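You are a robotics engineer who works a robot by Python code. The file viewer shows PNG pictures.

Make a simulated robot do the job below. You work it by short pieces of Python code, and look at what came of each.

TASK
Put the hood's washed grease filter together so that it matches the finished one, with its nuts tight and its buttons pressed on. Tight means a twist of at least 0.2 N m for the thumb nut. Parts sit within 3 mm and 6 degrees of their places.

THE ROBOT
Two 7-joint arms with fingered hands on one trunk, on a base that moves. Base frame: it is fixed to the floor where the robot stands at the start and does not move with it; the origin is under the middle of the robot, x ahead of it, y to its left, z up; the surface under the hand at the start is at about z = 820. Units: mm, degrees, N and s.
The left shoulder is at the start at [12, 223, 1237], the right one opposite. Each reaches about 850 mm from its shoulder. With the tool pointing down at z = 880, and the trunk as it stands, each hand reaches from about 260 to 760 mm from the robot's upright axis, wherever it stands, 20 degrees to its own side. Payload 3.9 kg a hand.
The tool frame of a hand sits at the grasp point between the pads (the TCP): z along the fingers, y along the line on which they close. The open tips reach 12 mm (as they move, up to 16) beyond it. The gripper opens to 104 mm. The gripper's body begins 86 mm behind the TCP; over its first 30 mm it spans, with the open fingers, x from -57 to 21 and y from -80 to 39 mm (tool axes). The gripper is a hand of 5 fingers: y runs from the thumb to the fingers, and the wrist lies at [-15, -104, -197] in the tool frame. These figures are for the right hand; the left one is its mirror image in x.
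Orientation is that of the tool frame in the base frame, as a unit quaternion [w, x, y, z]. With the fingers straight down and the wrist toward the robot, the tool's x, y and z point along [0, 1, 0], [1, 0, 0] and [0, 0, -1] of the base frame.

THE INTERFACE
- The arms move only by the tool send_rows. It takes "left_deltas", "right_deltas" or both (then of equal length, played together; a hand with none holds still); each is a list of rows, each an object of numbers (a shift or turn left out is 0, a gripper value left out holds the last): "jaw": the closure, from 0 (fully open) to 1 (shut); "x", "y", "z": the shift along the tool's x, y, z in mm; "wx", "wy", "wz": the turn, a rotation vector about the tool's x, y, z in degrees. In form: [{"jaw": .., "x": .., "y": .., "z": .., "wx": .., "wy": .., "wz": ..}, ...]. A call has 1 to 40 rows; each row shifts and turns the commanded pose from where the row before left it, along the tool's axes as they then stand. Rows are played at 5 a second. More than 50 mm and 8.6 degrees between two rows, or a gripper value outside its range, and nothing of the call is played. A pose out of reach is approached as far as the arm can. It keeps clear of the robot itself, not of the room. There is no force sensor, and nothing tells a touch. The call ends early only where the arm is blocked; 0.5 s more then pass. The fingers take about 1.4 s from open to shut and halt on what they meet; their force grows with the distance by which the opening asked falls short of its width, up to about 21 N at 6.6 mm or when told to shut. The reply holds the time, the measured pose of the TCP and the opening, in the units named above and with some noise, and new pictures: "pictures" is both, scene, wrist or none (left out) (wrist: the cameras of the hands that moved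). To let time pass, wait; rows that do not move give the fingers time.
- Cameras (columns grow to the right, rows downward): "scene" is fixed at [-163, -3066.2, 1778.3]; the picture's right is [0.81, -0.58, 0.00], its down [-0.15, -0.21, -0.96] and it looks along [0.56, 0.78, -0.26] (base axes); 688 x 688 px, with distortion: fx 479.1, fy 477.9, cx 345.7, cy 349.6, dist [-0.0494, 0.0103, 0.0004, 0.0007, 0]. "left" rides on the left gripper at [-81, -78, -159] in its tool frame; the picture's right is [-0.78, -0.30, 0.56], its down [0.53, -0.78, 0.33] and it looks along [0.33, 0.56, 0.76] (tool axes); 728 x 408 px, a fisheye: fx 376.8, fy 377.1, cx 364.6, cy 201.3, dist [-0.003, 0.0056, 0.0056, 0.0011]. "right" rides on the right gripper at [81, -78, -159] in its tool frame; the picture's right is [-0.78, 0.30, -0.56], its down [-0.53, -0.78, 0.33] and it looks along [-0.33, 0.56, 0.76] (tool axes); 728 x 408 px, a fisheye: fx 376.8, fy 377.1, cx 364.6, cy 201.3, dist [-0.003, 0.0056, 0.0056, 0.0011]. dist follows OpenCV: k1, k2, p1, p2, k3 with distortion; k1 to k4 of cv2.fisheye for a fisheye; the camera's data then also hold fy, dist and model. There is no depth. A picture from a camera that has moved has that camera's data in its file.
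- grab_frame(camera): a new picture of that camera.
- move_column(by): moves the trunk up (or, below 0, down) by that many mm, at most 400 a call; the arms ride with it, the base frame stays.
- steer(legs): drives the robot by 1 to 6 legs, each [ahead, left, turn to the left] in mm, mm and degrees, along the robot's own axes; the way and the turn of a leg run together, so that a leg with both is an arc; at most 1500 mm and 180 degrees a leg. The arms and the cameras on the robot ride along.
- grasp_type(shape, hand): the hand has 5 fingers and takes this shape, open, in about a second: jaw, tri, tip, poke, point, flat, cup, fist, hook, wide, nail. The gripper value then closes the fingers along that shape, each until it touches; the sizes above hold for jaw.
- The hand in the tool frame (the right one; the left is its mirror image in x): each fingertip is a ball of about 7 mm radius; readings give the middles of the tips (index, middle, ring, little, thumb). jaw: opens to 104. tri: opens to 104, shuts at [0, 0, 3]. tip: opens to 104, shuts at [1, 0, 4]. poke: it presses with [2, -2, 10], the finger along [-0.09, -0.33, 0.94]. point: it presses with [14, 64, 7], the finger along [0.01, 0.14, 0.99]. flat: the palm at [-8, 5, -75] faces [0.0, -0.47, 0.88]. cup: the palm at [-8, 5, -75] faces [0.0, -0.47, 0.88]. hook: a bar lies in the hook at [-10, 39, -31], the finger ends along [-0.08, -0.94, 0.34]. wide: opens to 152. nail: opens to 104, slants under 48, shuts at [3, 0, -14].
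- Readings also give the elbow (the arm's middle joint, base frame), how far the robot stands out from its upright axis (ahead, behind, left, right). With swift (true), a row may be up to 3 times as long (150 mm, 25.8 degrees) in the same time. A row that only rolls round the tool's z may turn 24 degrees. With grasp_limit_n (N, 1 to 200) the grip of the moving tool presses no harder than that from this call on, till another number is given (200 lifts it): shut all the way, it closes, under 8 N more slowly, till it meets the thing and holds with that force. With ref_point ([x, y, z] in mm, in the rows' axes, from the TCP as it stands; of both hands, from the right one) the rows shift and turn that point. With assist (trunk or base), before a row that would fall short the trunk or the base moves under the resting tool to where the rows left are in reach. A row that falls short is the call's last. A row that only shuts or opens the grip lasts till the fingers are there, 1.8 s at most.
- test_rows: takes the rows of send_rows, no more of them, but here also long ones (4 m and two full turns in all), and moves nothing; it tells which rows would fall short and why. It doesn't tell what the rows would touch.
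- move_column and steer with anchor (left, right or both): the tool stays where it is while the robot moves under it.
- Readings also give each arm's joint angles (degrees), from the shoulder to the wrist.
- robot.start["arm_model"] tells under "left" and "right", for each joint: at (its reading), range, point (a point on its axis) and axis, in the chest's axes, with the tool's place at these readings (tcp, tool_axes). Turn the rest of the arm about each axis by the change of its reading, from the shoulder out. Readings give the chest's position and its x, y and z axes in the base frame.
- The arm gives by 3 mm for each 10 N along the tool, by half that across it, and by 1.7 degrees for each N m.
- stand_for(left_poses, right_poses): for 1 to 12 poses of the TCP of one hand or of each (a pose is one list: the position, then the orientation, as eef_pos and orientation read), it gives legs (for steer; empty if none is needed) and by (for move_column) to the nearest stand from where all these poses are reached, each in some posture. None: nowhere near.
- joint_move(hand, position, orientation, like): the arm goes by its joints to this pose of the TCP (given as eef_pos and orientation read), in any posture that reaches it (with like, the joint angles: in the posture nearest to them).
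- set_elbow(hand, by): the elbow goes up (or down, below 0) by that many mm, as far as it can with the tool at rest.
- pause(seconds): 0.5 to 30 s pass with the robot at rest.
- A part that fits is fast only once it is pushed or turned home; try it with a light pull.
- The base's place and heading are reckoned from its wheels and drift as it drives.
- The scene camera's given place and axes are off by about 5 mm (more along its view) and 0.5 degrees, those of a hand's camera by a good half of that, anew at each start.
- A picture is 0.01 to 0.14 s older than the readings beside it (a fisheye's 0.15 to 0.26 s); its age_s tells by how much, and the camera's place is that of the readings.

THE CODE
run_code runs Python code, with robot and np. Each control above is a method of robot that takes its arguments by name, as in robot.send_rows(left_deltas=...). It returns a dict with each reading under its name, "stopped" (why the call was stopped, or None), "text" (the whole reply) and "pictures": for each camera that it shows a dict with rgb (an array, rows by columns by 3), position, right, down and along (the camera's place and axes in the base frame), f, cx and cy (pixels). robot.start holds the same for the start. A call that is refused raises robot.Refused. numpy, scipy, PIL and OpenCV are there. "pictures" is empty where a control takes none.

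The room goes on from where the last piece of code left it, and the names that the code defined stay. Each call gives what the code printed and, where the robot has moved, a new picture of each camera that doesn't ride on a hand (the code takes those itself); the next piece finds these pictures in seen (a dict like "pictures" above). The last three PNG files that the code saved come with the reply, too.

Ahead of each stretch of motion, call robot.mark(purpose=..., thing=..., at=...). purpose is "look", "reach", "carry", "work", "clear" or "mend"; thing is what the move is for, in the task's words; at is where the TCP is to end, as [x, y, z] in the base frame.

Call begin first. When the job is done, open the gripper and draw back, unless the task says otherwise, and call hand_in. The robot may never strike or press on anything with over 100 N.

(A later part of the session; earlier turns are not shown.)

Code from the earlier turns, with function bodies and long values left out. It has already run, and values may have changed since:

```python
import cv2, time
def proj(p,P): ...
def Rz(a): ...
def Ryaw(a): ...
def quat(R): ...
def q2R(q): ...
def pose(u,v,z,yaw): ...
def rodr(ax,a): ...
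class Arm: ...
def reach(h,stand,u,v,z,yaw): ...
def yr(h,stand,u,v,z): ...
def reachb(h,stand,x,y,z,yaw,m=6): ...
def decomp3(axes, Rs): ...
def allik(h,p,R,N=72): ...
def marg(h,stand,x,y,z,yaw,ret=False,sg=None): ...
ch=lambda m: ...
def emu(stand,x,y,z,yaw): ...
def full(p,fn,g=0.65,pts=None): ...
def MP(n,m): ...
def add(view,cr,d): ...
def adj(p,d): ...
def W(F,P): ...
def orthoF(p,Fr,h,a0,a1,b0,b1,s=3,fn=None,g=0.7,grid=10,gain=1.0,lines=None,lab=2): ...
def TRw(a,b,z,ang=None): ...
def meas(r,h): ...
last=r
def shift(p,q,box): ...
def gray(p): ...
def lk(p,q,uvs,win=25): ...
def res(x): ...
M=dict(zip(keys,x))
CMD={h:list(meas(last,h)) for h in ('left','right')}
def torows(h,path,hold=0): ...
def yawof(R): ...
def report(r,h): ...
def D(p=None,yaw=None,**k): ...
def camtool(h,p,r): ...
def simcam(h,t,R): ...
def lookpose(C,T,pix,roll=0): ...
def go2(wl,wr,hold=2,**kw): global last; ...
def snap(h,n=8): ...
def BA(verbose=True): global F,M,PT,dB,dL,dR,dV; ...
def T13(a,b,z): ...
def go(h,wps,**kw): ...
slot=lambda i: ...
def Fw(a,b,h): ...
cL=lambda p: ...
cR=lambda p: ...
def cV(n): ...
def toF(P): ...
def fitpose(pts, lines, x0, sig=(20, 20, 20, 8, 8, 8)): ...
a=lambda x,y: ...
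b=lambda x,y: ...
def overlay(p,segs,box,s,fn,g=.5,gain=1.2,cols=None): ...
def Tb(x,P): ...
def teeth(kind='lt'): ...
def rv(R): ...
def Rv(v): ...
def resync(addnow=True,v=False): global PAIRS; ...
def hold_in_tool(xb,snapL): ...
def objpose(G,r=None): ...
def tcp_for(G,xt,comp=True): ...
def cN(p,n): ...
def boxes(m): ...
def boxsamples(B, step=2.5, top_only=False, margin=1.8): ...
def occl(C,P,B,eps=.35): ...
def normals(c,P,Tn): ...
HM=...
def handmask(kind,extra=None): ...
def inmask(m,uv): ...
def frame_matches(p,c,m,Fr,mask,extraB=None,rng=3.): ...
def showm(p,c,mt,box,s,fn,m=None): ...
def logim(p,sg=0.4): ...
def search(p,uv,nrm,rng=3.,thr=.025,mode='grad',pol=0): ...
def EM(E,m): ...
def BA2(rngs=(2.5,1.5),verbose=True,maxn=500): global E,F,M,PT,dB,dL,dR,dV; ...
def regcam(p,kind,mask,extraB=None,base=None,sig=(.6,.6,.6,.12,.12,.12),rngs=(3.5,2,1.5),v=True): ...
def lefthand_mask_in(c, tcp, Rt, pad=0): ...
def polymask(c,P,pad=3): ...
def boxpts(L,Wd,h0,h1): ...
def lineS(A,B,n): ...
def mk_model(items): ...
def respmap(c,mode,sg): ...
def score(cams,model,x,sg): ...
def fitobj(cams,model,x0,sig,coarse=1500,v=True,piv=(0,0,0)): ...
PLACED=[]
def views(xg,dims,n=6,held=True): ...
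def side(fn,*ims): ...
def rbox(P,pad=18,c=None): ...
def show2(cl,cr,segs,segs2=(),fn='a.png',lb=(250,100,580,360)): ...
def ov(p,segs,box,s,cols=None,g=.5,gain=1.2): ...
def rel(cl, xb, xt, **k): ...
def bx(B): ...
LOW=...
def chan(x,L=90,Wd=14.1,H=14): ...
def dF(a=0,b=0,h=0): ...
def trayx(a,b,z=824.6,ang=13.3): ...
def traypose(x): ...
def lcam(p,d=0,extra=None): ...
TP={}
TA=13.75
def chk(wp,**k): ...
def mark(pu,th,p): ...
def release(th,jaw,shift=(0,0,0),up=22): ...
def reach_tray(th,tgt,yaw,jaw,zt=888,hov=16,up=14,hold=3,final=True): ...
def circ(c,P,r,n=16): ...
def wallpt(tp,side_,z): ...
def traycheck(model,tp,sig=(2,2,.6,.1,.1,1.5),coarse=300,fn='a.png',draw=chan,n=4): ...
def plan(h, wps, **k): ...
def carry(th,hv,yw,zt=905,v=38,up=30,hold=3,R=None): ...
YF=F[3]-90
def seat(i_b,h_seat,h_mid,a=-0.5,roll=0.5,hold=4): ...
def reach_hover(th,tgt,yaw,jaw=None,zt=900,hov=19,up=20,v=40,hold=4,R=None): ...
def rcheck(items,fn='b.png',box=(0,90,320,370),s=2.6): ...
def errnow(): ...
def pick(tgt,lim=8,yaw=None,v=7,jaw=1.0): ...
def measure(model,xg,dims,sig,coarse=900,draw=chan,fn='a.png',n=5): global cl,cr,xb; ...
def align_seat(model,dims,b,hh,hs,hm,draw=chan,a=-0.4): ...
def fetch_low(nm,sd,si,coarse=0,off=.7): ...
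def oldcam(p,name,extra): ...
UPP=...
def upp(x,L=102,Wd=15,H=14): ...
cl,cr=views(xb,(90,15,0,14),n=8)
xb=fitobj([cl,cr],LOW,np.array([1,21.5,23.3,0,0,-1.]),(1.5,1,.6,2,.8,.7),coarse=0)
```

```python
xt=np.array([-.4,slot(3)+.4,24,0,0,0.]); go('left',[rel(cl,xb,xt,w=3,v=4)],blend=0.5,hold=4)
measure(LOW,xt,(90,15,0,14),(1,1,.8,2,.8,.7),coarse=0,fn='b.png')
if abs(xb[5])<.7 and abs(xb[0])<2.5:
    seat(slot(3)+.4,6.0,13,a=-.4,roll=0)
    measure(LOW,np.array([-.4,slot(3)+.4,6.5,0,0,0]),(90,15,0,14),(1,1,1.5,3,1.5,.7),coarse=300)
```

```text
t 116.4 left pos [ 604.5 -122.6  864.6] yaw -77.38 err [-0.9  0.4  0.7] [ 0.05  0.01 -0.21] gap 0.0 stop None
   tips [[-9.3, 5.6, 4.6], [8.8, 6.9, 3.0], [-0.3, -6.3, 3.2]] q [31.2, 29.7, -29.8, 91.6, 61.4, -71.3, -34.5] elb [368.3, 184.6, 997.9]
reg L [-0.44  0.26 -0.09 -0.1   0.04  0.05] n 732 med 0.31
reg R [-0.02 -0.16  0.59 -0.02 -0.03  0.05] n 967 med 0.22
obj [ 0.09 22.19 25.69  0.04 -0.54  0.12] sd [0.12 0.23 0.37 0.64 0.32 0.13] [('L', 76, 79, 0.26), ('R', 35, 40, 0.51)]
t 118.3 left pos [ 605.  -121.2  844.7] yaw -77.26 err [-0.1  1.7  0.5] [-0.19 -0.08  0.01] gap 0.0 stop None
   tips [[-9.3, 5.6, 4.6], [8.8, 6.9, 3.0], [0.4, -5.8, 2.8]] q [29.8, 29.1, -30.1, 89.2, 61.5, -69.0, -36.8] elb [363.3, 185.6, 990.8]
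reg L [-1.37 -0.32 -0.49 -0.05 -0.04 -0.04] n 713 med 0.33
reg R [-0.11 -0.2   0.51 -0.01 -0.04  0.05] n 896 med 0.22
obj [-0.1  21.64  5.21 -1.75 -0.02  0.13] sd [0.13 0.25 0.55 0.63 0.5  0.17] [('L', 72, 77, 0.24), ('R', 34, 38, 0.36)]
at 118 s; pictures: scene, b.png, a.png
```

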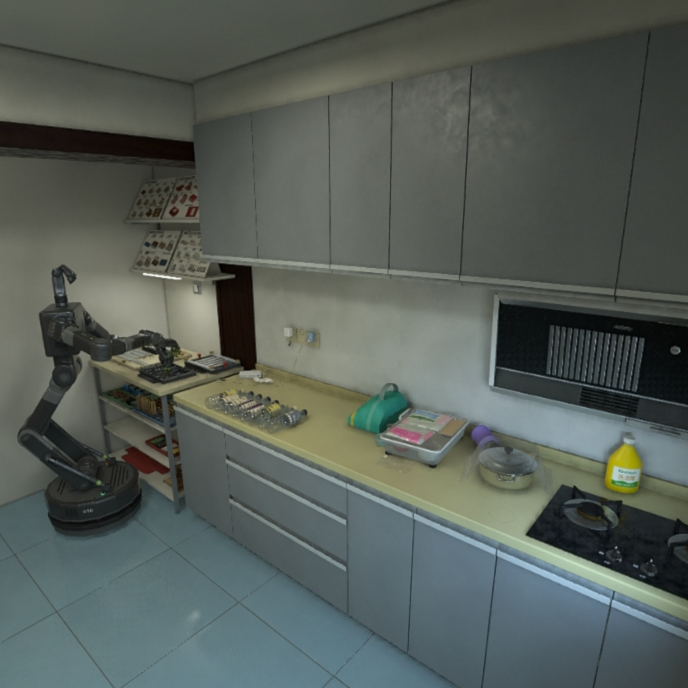

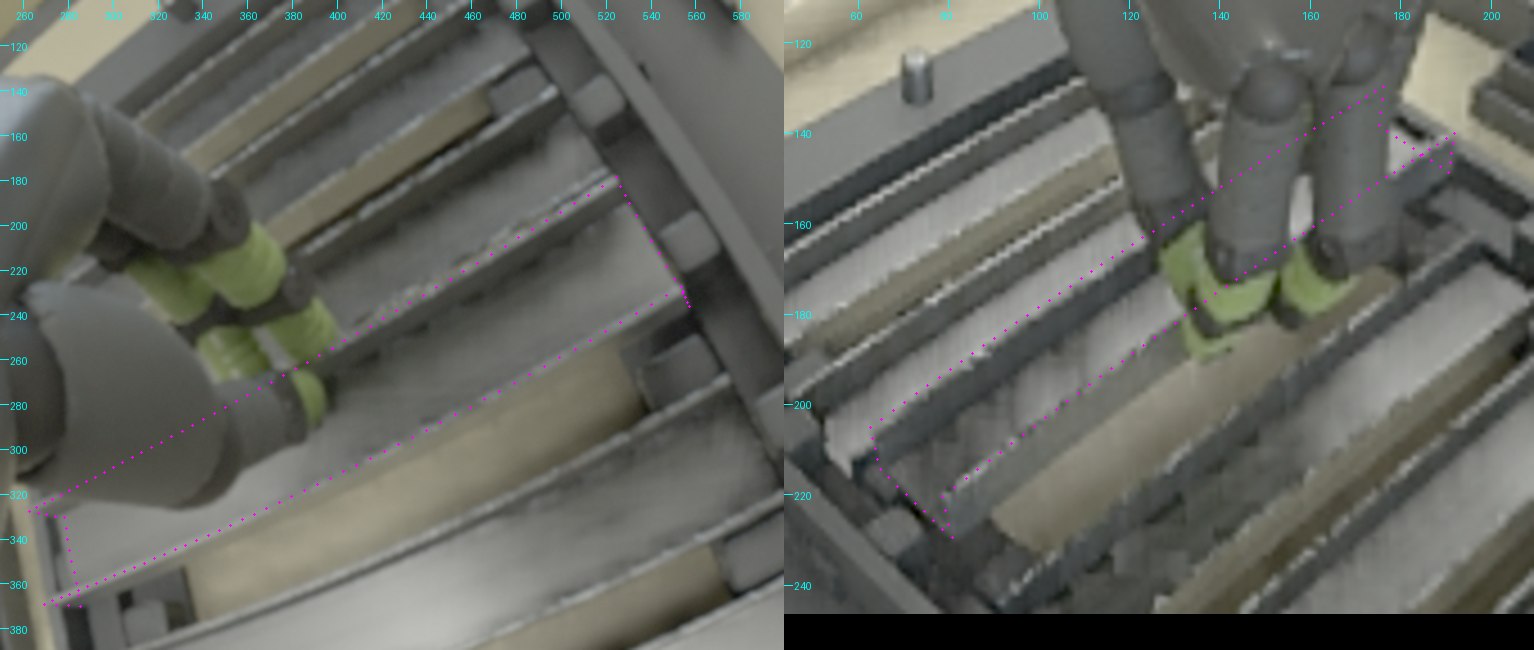

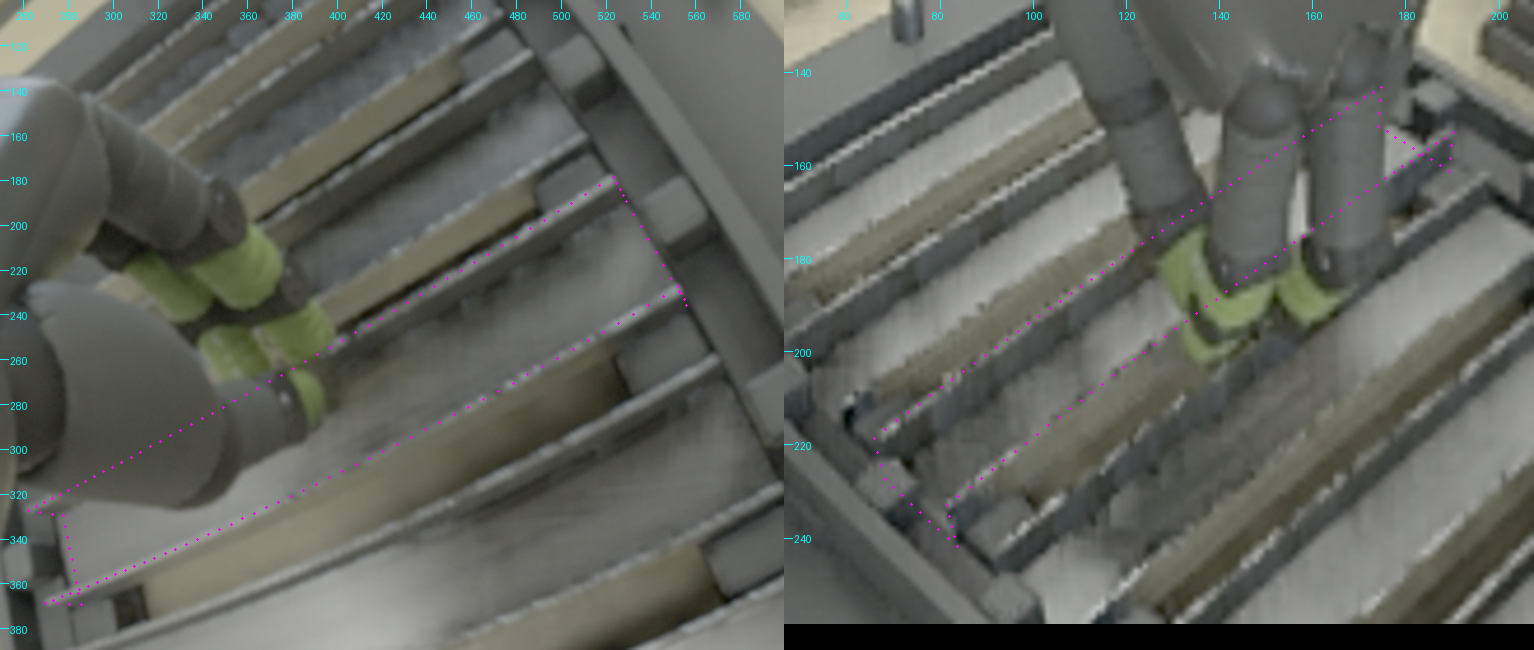

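```python
PLACED.append([[-90,slot(3)-15,0],[90,slot(3)+15,17]])
release('lower baffle',0.93,shift=dF(0,2.5,1.0))
tp=TP['u0']; tgt=T13(tp[0],tp[1],838.8)
reach_hover('upper baffle',tgt,TA,jaw=0.6,hov=21); resync()
TP['u0']=traycheck(UPP,tp,coarse=200,draw=upp)
c=rcheck([(LOW,[0,slot(i),3.2,0,0,0],chan) for i in range(1,7)],s=3.2)
```

```text
t 124.6 left pos [526.9 186.1 858.3] yaw 13.49 err [ 1.7  0.9 -1.5] [ 0.02 -0.16 -0.26] gap 38.8 stop None
   tips [[-8.2, 28.4, 3.9], [8.5, 28.3, 3.6], [-0.1, -29.0, 2.7]] q [-21.3, 37.5, 15.4, 126.2, 18.0, -77.2, 40.6] elb [150.9, 305.0, 992.9]
obj [-18.55 324.44   3.37   0.05  -0.    92.29] sd [0.15 0.11 0.26 0.1  0.1  0.09] [('L', 70, 80, 0.22)]
tray [ 554.5    57.62  825.16 -346.21] tcp [555.6  59.9]
obj [  1.43 109.4    2.58  -1.45  -0.06   0.14] sd [0.52 0.65 0.64 0.6  0.39 0.38] [('R', 87, 88, 0.06)]
obj [ 1.3  65.43  2.01 -1.67  0.22  0.13] sd [0.53 0.64 0.71 0.61 0.43 0.37] [('R', 88, 88, 0.1)]
obj [ 0.99 21.72  3.03 -2.72  0.14  0.12] sd [0.54 0.62 0.8  0.63 0.48 0.36] [('R', 87, 88, 0.09)]
obj [  1.33 -22.52   1.83  -2.16   0.27   0.17] sd [0.58 0.59 0.91 0.69 0.56 0.34] [('R', 87, 88, 0.09)]
obj [  0.72 -65.97   3.28  -2.9    0.16   0.11] sd [0.61 0.56 1.03 0.76 0.64 0.32] [('R', 86, 88, 0.08)]
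obj [   2.05 -110.35    3.34   -3.85    0.43    0.46] sd [0.65 0.51 1.19 0.94 0.76 0.28] [('R', 88, 88, 0.13)]
at 125 s; pictures: scene, a.png, b.png
```

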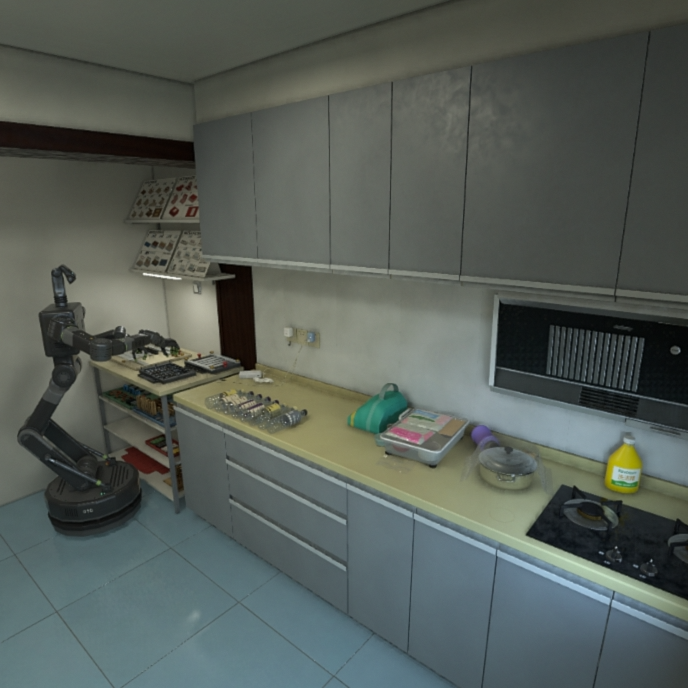

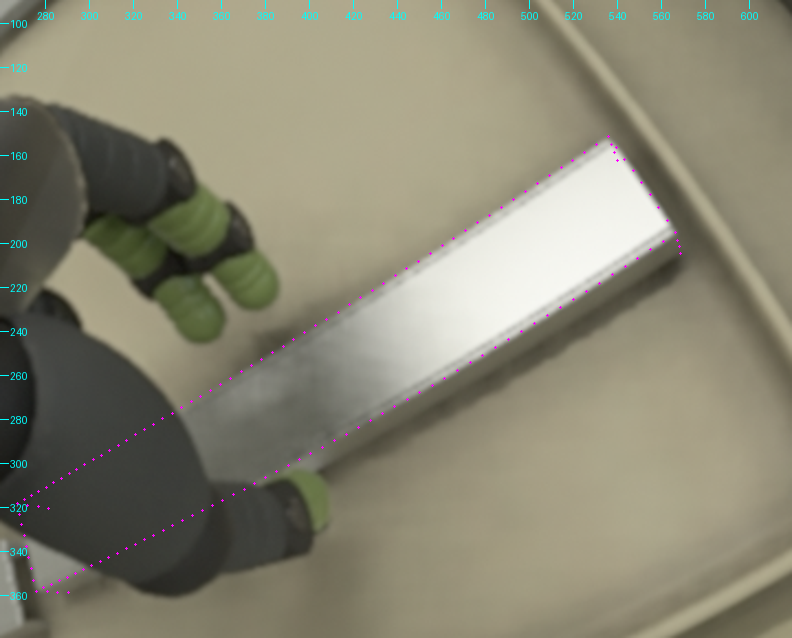

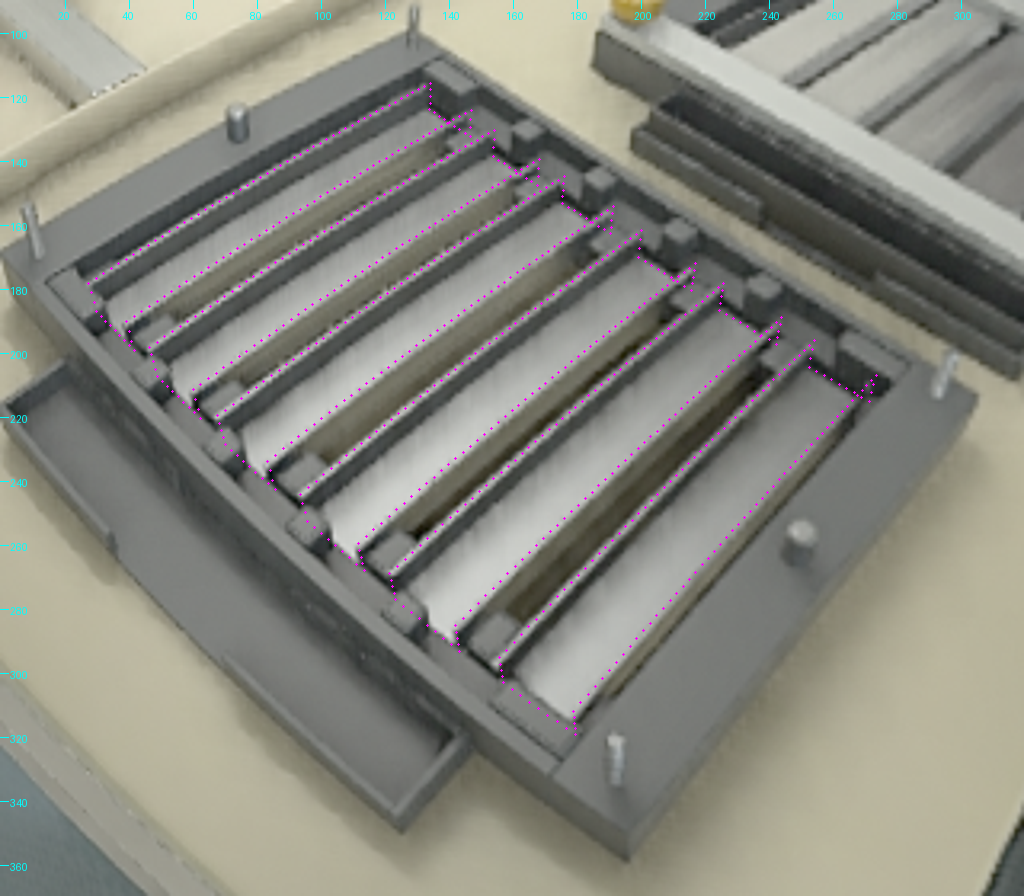

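```python
HM['Ln']=HM['L'].copy()
HM['Lw']=np.array([[0,270],[90,255],[180,175],[240,125],[290,130],[345,150],[380,200],[394,232],[385,255],[365,265],[365,285],[398,285],[412,305],[408,340],[365,352],[345,362],[265,335],[255,408],[0,408]])
HM['L']=HM['Lw']
_lm=lefthand_mask_in
def lefthand_mask_in(c,tcp,Rt,pad=0):
    m=_lm(c,tcp,Rt); P=np.array([[x,y,z] for x in (-19,19) for y,z in ((-36,8),(-15,14),(15,14),(36,8),(-44,-25),(54,-25))],float)
    cv2.fillConvexPoly(m,cv2.convexHull(proj(c,P@Rt.T+tcp).astype(np.int32)),1); return m
uslot=lambda i:(3-i)*M['pitch']
t=TP['u0']; pick(T13(t[0]+.3,58.5,839.0),lim=10,yaw=(t[3]+360)%360)
carry('upper baffle',Fw(0,uslot(5),43),YF,hold=4); resync()
measure(UPP,np.array([0,uslot(5),28,0,0,0.]),(102,15,0,14),(1.5,1.5,1.5,3,1.8,2.5),coarse=1500,draw=upp)
```

```text
t 126.0 left pos [525.2 184.1 838.5] yaw 13.97 err [ 0.3  0.3 -0.5] [-0.09  0.09 -0.07] gap 38.8 stop None
   tips [[-8.2, 28.4, 3.9], [8.5, 28.3, 3.6], [-0.1, -29.0, 2.7]] q [-21.4, 35.7, 13.3, 123.8, 15.2, -74.4, 40.9] elb [146.6, 293.1, 983.8]
t 127.1 left pos [525.2 184.3 838.4] yaw 13.97 err [ 0.3  0.5 -0.6] [-0.09  0.09 -0.07] gap 25.8 stop None
   tips [[-8.7, 20.9, 4.4], [8.9, 21.4, 4.7], [-0.4, -18.0, 2.8]] q [-21.4, 35.7, 13.3, 123.8, 15.2, -74.4, 40.9] elb [146.6, 293.1, 983.8]
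t 132.7 left pos [ 625.9 -217.6  865.3] yaw -78.64 err [-0.8 -1.   0.5] [-0.09 -0.24 -0.13] gap 25.8 stop None
   tips [[-8.8, 19.7, 4.0], [9.7, 20.3, 3.7], [-0.8, -20.0, 3.6]] q [42.4, 16.8, -37.7, 76.8, 55.6, -70.9, -32.3] elb [406.3, 100.2, 1012.3]
reg L [-0.64 -0.31 -0.18 -0.07 -0.19  0.  ] n 311 med 0.36
reg R [-0.08  0.01  0.25  0.03 -0.02  0.02] n 823 med 0.21
obj [  1.07 -88.72  28.34  -0.13  -0.11   1.07] sd [0.13 0.25 0.47 0.48 0.38 0.17] [('L', 60, 61, 0.17), ('R', 44, 48, 0.18)]
at 133 s; pictures: scene, a.png
```

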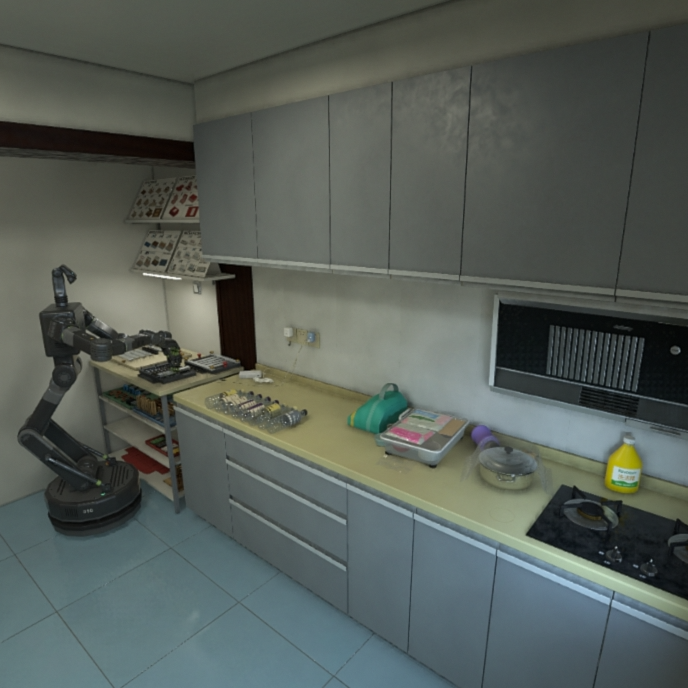

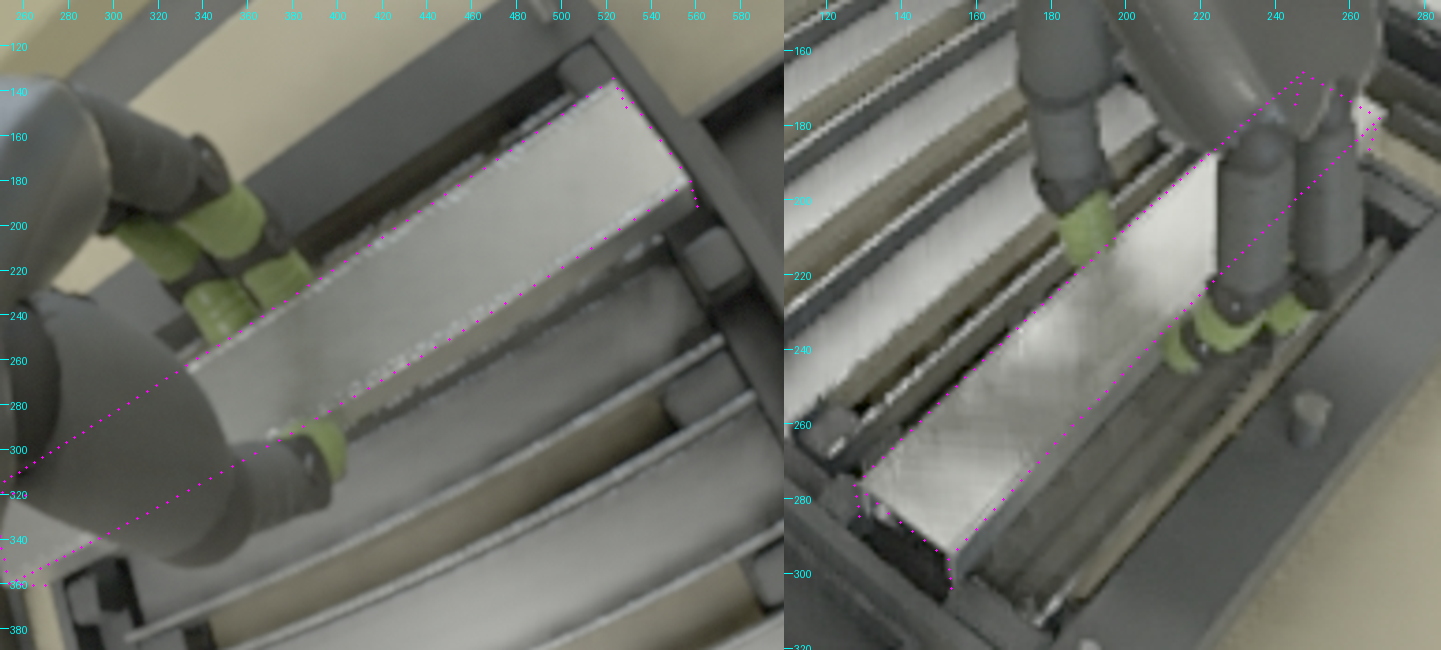

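```python
side('a.png',ov(cl,upp(xb),(232,315,292,375),8),ov(cr,upp(xb),(250,160,285,195),13.7),ov(cr,upp(xb),(120,265,165,310),10.6))
```

```text
at 133 s; pictures: a.png
```

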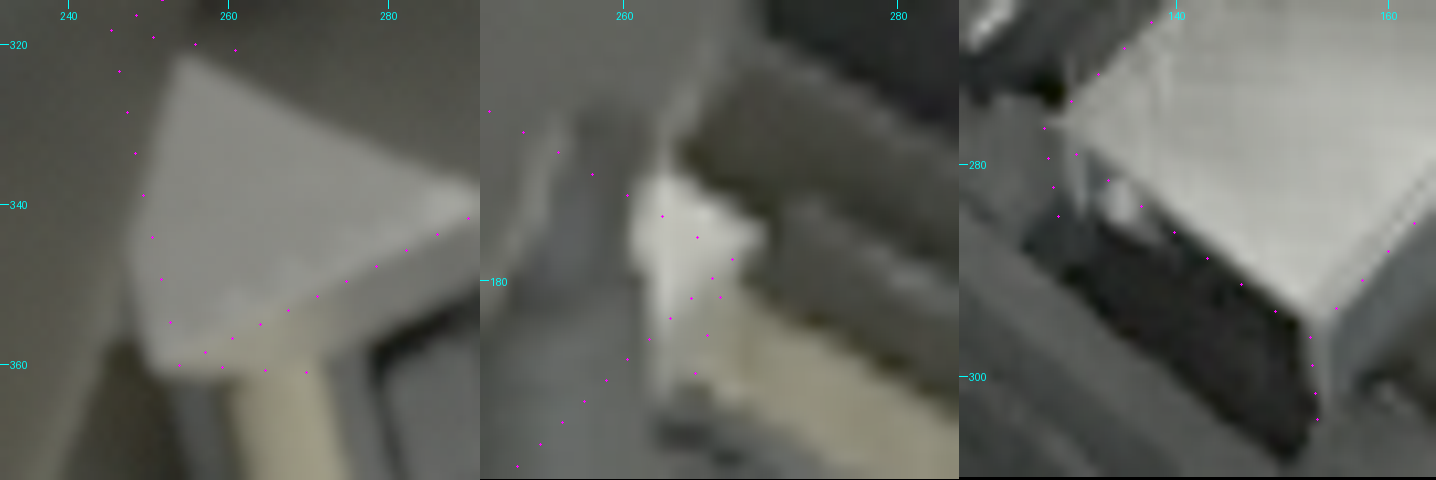

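```python
UPP=mk_model([([-100,-15,14],[100,-15,14],50,'grad','LR'),([-100,15,14],[100,15,14],50,'grad','LR'),([-103,-12,14],[-103,12,14],14,'grad','LR'),([103,-12,14],[103,12,14],12,'grad','LR')])
def upp(x,L=103,Wd=15,H=14): return [Tb(x,s) for s in ([[-L,-Wd,H],[L,-Wd,H],[L,Wd,H],[-L,Wd,H],[-L,-Wd,H]],[[-L,-Wd,H],[-L,-Wd,0]],[[-L,Wd,H],[-L,Wd,0]],[[L,-Wd,H],[L,-Wd,0]],[[L,Wd,H],[L,Wd,0]])]
xb=fitobj([cl,cr],UPP,xb+[1,0,0,0,0,0],(1,1,1,2,1,1),coarse=0)
def align_seat(model,dims,b,hh,hs,hm,draw=chan,a=-0.2,tol=(2.,1.5,.6)):
    for it in range(3):
        if abs(xb[5])<tol[2] and abs(xb[1]-b)<tol[1] and abs(xb[0]-a)<tol[0] and abs(xb[3])<3 and abs(xb[4])<1.2: break
        xt=np.array([a,b,hh,0,0,0.]); go('left',[rel(cl,xb,xt,w=3,v=4)],blend=0.5,hold=4)
        measure(model,xt,dims,(1,1,1,2,1,1),coarse=200,fn=None)
    else: raise RuntimeError('not aligned')
    seat(b,hs,hm,a=a,roll=0)
    measure(model,np.array([a,b,hs+1,0,0,0.]),dims,(1.5,1.5,3,4,2.5,1.5),coarse=700,draw=draw)
UD=(103,15,0,14)
align_seat(UPP,UD,uslot(5)+.3,24.5,10.3,18,draw=upp)
```

```text
obj [  2.07 -88.71  28.31  -0.15  -0.07   1.06] sd [0.12 0.23 0.42 0.47 0.34 0.15] [('L', 61, 62, 0.18), ('R', 46, 50, 0.17)]
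t 134.2 left pos [ 624.2 -216.3  861.4] yaw -79.56 err [ 0.1 -0.3  0.3] [ 0.01 -0.19  0.03] gap 24.1 stop None
   tips [[-8.8, 19.7, 4.0], [9.7, 20.3, 3.7], [-0.3, -20.2, 3.6]] q [42.1, 16.9, -37.9, 76.5, 56.1, -70.9, -33.5] elb [406.2, 101.0, 1011.9]
reg L [-0.99  0.21  0.16 -0.08 -0.11 -0.01] n 456 med 0.26
reg R [-0.04  0.04  0.3   0.02 -0.02  0.03] n 795 med 0.22
obj [  1.42 -86.68  25.01  -1.28  -0.2   -1.16] sd [0.12 0.22 0.41 0.48 0.31 0.14] [('L', 61, 61, 0.17), ('R', 49, 49, 0.13)]
t 135.5 left pos [ 621.9 -216.8  861.2] yaw -78.41 err [-0.9  0.6  0.6] [ 0.02 -0.19  0.01] gap 24.1 stop None
   tips [[-8.8, 19.7, 4.0], [9.7, 20.3, 3.7], [-0.3, -20.2, 3.6]] q [42.6, 16.5, -38.4, 76.5, 54.7, -71.7, -31.2] elb [408.3, 97.6, 1013.1]
reg L [-0.75  0.64 -1.25 -0.11  0.    0.03] n 450 med 0.3
reg R [-0.05  0.03  0.28  0.02 -0.02  0.03] n 787 med 0.22
obj [ -0.08 -87.24  25.01   0.24  -0.14   0.02] sd [0.12 0.23 0.43 0.49 0.33 0.14] [('L', 61, 61, 0.16), ('R', 48, 48, 0.17)]
t 137.2 left pos [ 621.6 -217.9  846.2] yaw -78.41 err [-1.1 -0.3  0.3] [ 0.28 -0.27  0.04] gap 24.0 stop None
   tips [[-8.8, 19.7, 4.0], [9.7, 20.3, 3.7], [-0.3, -20.2, 3.6]] q [41.6, 16.1, -38.7, 75.1, 54.4, -70.0, -32.4] elb [404.5, 98.9, 1006.9]
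reg L [-1.84 -0.15 -0.94  0.02 -0.15  0.03] n 433 med 0.29
reg R [-0.08  0.05  0.3   0.03 -0.02  0.03] n 750 med 0.22
obj [ -0.82 -87.49  11.15   0.31  -0.19   0.05] sd [0.13 0.27 0.55 0.52 0.4  0.16] [('L', 61, 61, 0.14), ('R', 47, 48, 0.12)]
at 137 s; pictures: scene, a.png
```

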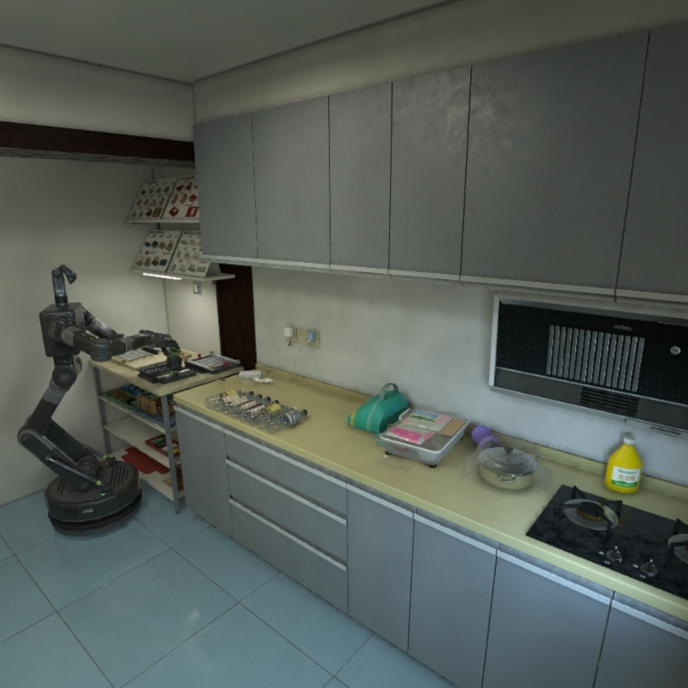

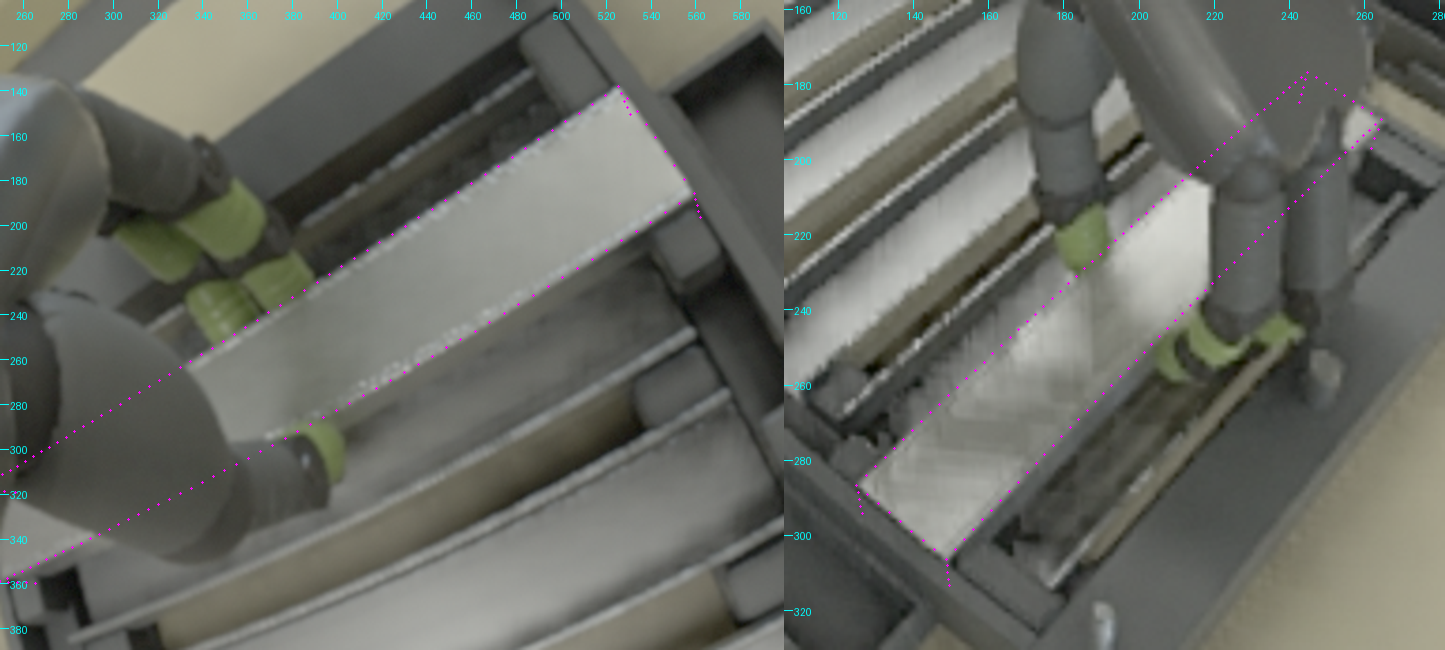

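```python
PLACED.append([[-103,uslot(5)-15,0],[103,uslot(5)+15,24]])
release('upper baffle',0.655)
for k in ('u1','u2','u3','u4'): TP[k]=TP[k]+[1.8,1,0,0]
def fetch_up(nm,si,off=-1.0,first=False):
    tp=TP[nm]
    reach_hover('upper baffle',T13(tp[0]+off,tp[1],839.2),TA,hov=20); resync()
    t=traycheck(UPP,tp,sig=(1.2,1.5,.5,.1,.1,.7),coarse=0,draw=upp,fn='b.png')
    if abs(t[0]-tp[0])>3.5 or abs(t[1]-tp[1])>4: raise RuntimeError('moved?')
    TP[nm]=t
    if first: return
    fetch_up2(nm,si,off)
def fetch_up2(nm,si,off=-1.0):
    t=TP[nm]; pick(T13(t[0]+off,t[1],839.3),lim=10,yaw=(t[3]+360)%360)
    carry('upper baffle',Fw(-1,uslot(si)+.5,42),YF,hold=4); resync()
    measure(UPP,np.array([0,uslot(si),26.5,0,0,0.]),UD,(1.5,1.5,1.5,3,1.5,2.5),coarse=1200,draw=upp)
fetch_up('u4',4,first=True)
```

```text
t 145.1 left pos [466.  395.5 857.4] yaw 13.49 err [ 0.1  1.4 -1.8] [ 0.04 -0.32 -0.26] gap 35.1 stop None
   tips [[-8.6, 25.5, 4.2], [8.0, 24.9, 4.3], [0.4, -25.9, 4.0]] q [-42.3, 34.7, 51.1, 109.0, 49.1, -58.8, 5.6] elb [61.0, 323.3, 1037.6]
obj [-34.65 542.65   1.43  -0.01   0.03  92.25] sd [0.17 0.11 0.33 0.1  0.1  0.08] [('L', 75, 75, 0.12)]
tray [ 545.29  276.23  823.23 -346.26] tcp [544.5 277.7]
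at 145 s; pictures: scene, b.png
```

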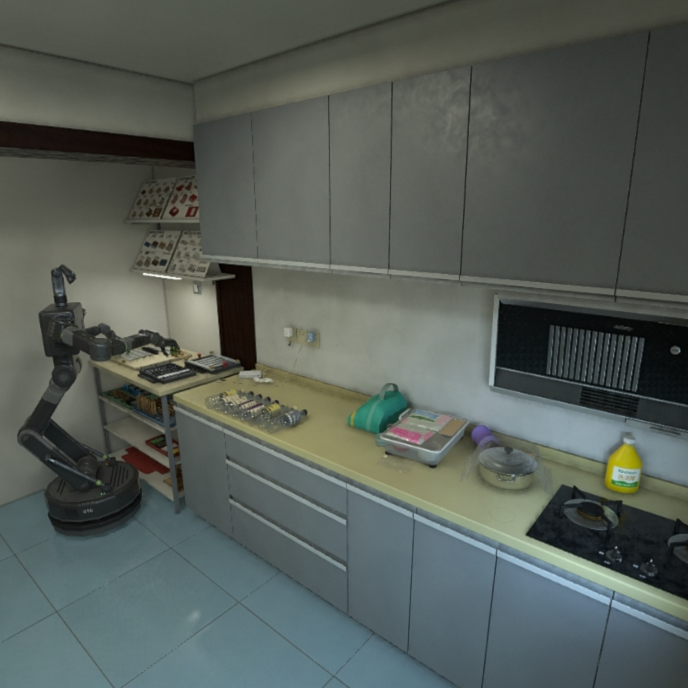

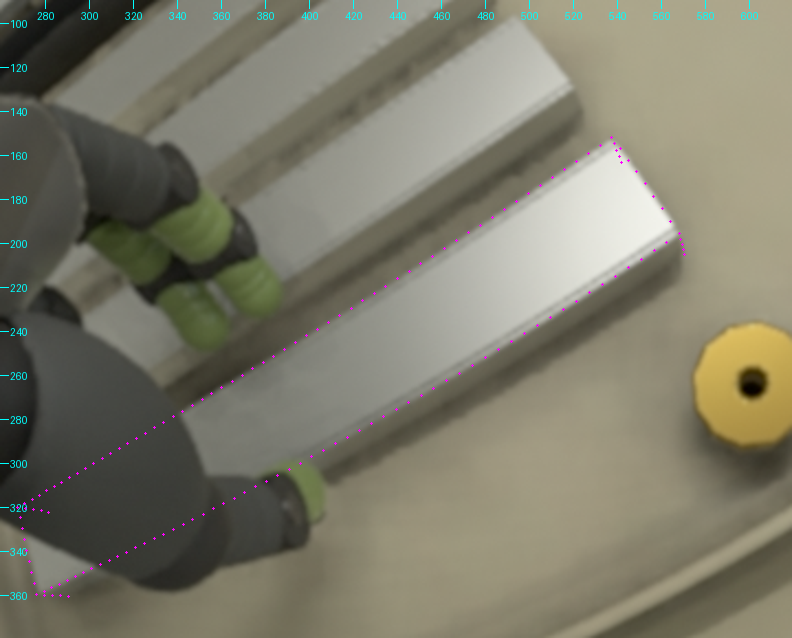

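```python
def pick(tgt,lim=8,yaw=None,v=7,jaw=1.0,tol=5):
    e=errnow()*.6; e[2]=0; t=tgt-e; z0=CMD['left'][0][2]
    k={} if yaw is None else {'R':Rz((yaw-yawof(meas(last,'left')[1]))*.7)@CMD['left'][1]}
    go('left',[dict(p=np.r_[t[:2],z0-1],v=4,**k),dict(p=t,v=v)],blend=.4,hold=1)
    if errnow()[2]>tol: raise RuntimeError('blocked?')
    go('left',[D(jaw=jaw)],blend=0,grasp_limit_n=lim)
fetch_up2('u4',4,off=-2)
```

```text
t 146.5 left pos [465.8 392.7 843.3] yaw 13.97 err [ 0.6 -0.3  4. ] [ 0.2  -0.68  0.05] gap 34.5 stop None
   tips [[-8.6, 25.5, 4.2], [9.4, 24.2, 4.1], [0.4, -25.9, 4.0]] q [-41.3, 33.3, 49.1, 107.8, 47.2, -56.5, 5.3] elb [65.5, 314.5, 1030.7]
t 147.4 left pos [466.5 393.4 841.4] yaw 13.97 err [1.3 0.4 2.1] [ 0.27 -0.59  0.05] gap 26.5 stop None
   tips [[-9.4, 20.0, 4.1], [8.3, 19.8, 3.9], [1.1, -19.3, 3.0]] q [-41.2, 33.4, 49.0, 107.6, 47.3, -56.5, 5.3] elb [66.9, 318.8, 1030.5]
t 154.0 left pos [ 616.5 -173.9  863.7] yaw -78.75 err [-0.4 -0.6 -0.1] [-0.14  0.22 -0.24] gap 24.9 stop None
   tips [[-8.6, 19.7, 3.8], [9.3, 20.2, 3.8], [1.2, -19.6, 3.1]] q [39.6, 24.3, -38.3, 83.3, 60.1, -70.4, -32.0] elb [397.6, 146.0, 1014.9]
reg L [-1.05 -0.09  0.46 -0.1  -0.05  0.01] n 514 med 0.27
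reg R [-0.2   0.02  0.41  0.03 -0.03  0.05] n 743 med 0.23
obj [  2.17 -43.35  25.28  -0.06   1.    -0.65] sd [0.13 0.23 0.43 0.49 0.33 0.14] [('L', 62, 62, 0.18), ('R', 49, 50, 0.09)]
at 154 s; pictures: scene, a.png
```

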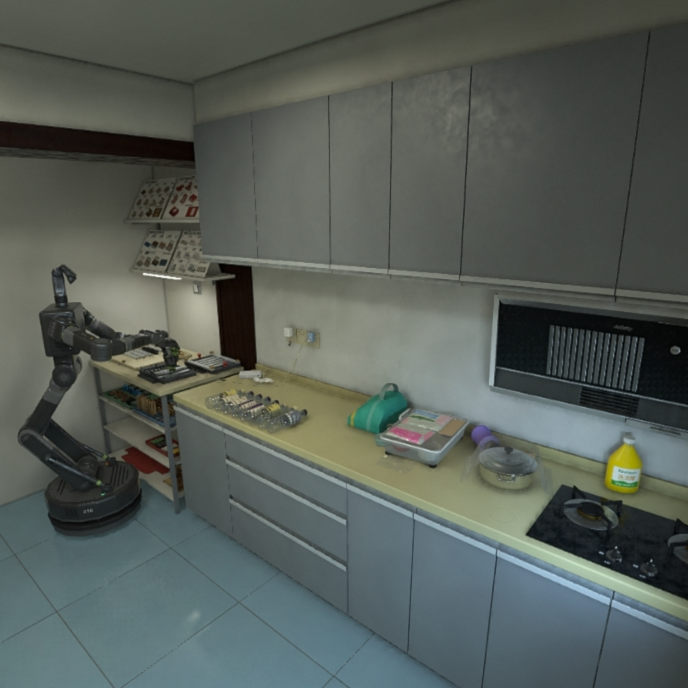

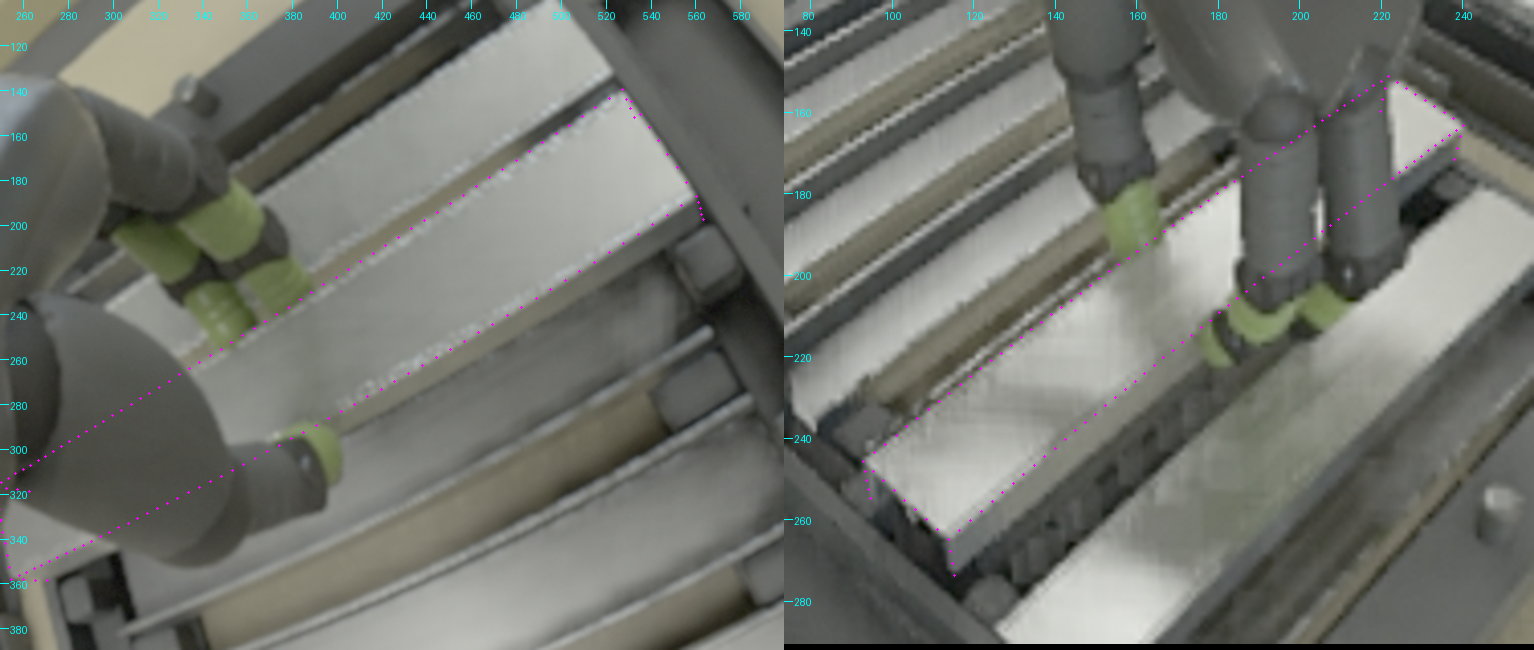

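```python
align_seat(UPP,UD,uslot(4)+.3,24.5,13.3,19,draw=upp,tol=(2.6,1.5,.7))
```

```text
t 155.7 left pos [ 613.5 -173.3  853.5] yaw -77.94 err [-0.7  0.9  1.7] [-0.05  0.05 -0.08] gap 25.0 stop None
   tips [[-8.6, 19.7, 3.8], [9.3, 20.2, 3.8], [1.2, -19.6, 3.1]] q [38.2, 24.3, -38.7, 83.9, 58.3, -68.6, -31.4] elb [394.7, 148.5, 1005.8]
reg L [-0.89  0.34  0.43  0.05 -0.04  0.02] n 522 med 0.29
reg R [-0.18  0.04  0.29  0.02 -0.02  0.05] n 729 med 0.23
obj [ -0.22 -43.29  14.99  -0.23  -0.23   0.15] sd [0.12 0.24 0.49 0.49 0.37 0.16] [('L', 62, 62, 0.17), ('R', 48, 50, 0.14)]
at 156 s; pictures: scene, a.png
```

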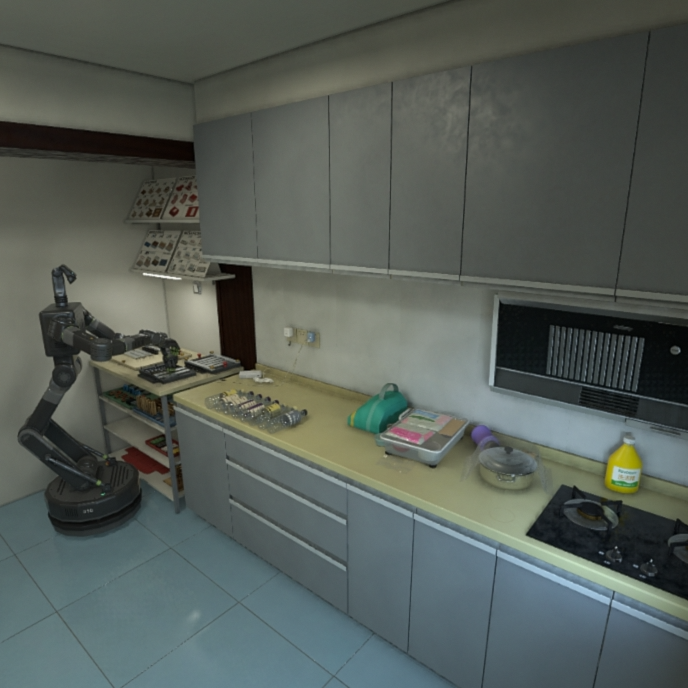

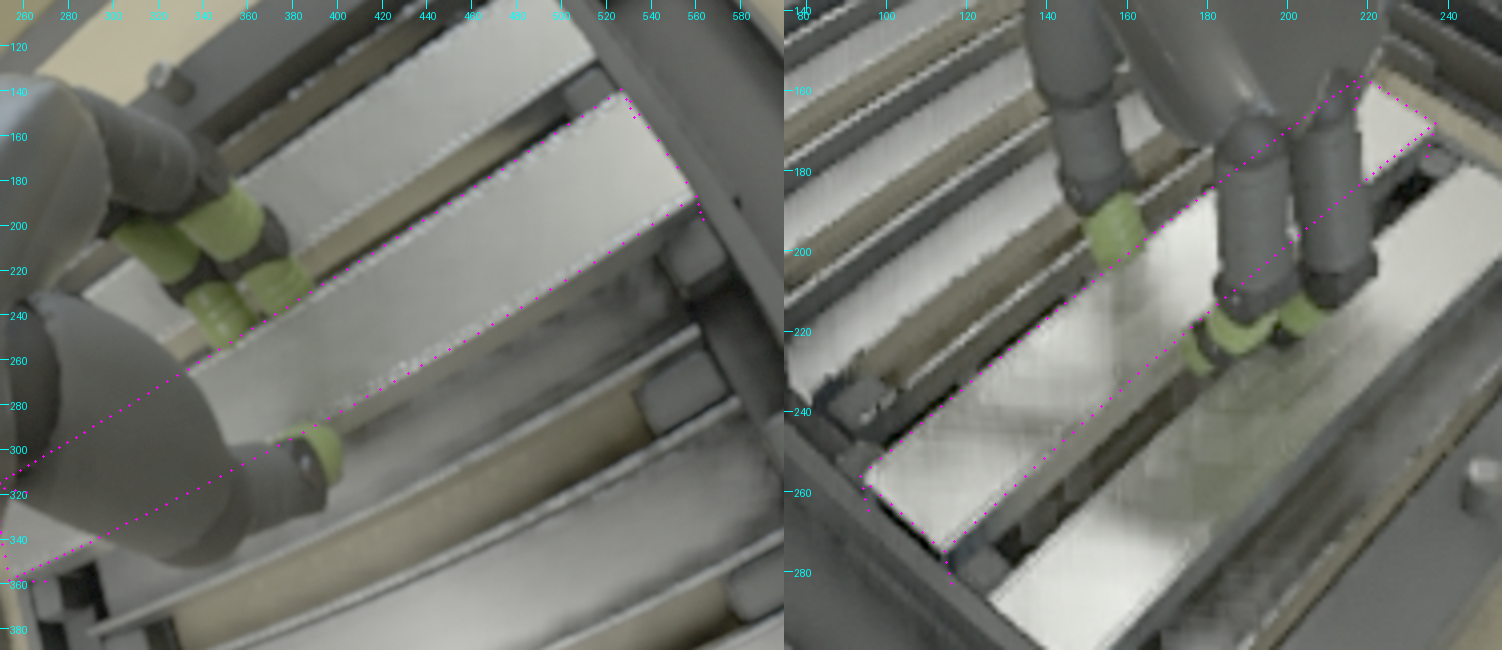

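```python
PLACED.append([[-103,uslot(4)-15,0],[103,uslot(4)+15,24]])
release('upper baffle',0.668,shift=dF(0,3,2.5))
fetch_up('u3',3,off=-1.5,first=True)
c=rcheck([(UPP,[0,uslot(i),10.3,0,0,0],upp) for i in (5,4)],fn='a.png',s=2.6)
```

```text
t 162.7 left pos [513.8 407.4 859.5] yaw 13.65 err [1.6 1.8 0.3] [-0.18  0.14 -0.1 ] gap 34.6 stop None
   tips [[-8.8, 25.1, 3.9], [8.8, 25.5, 3.5], [-0.7, -25.5, 2.7]] q [-38.3, 43.3, 45.8, 101.1, 50.0, -56.8, 9.1] elb [108.0, 348.1, 1050.8]
obj [ 13.13 543.7    2.13  -0.02   0.01  92.01] sd [0.29 0.11 0.28 0.1  0.1  0.21] [('L', 48, 75, 0.11)]
tray [ 593.09  275.77  823.92 -346.5 ] tcp [593.7 278.3]
obj [ -0.7  -87.51   9.66  -0.15   0.12  -0.07] sd [0.54 0.46 0.88 0.73 0.27 0.14] [('R', 126, 126, 0.06)]
obj [ -0.8  -43.31  10.27  -0.64   0.2    0.15] sd [0.5  0.5  0.79 0.6  0.25 0.16] [('R', 126, 126, 0.08)]
at 163 s; pictures: scene, b.png, a.png
```

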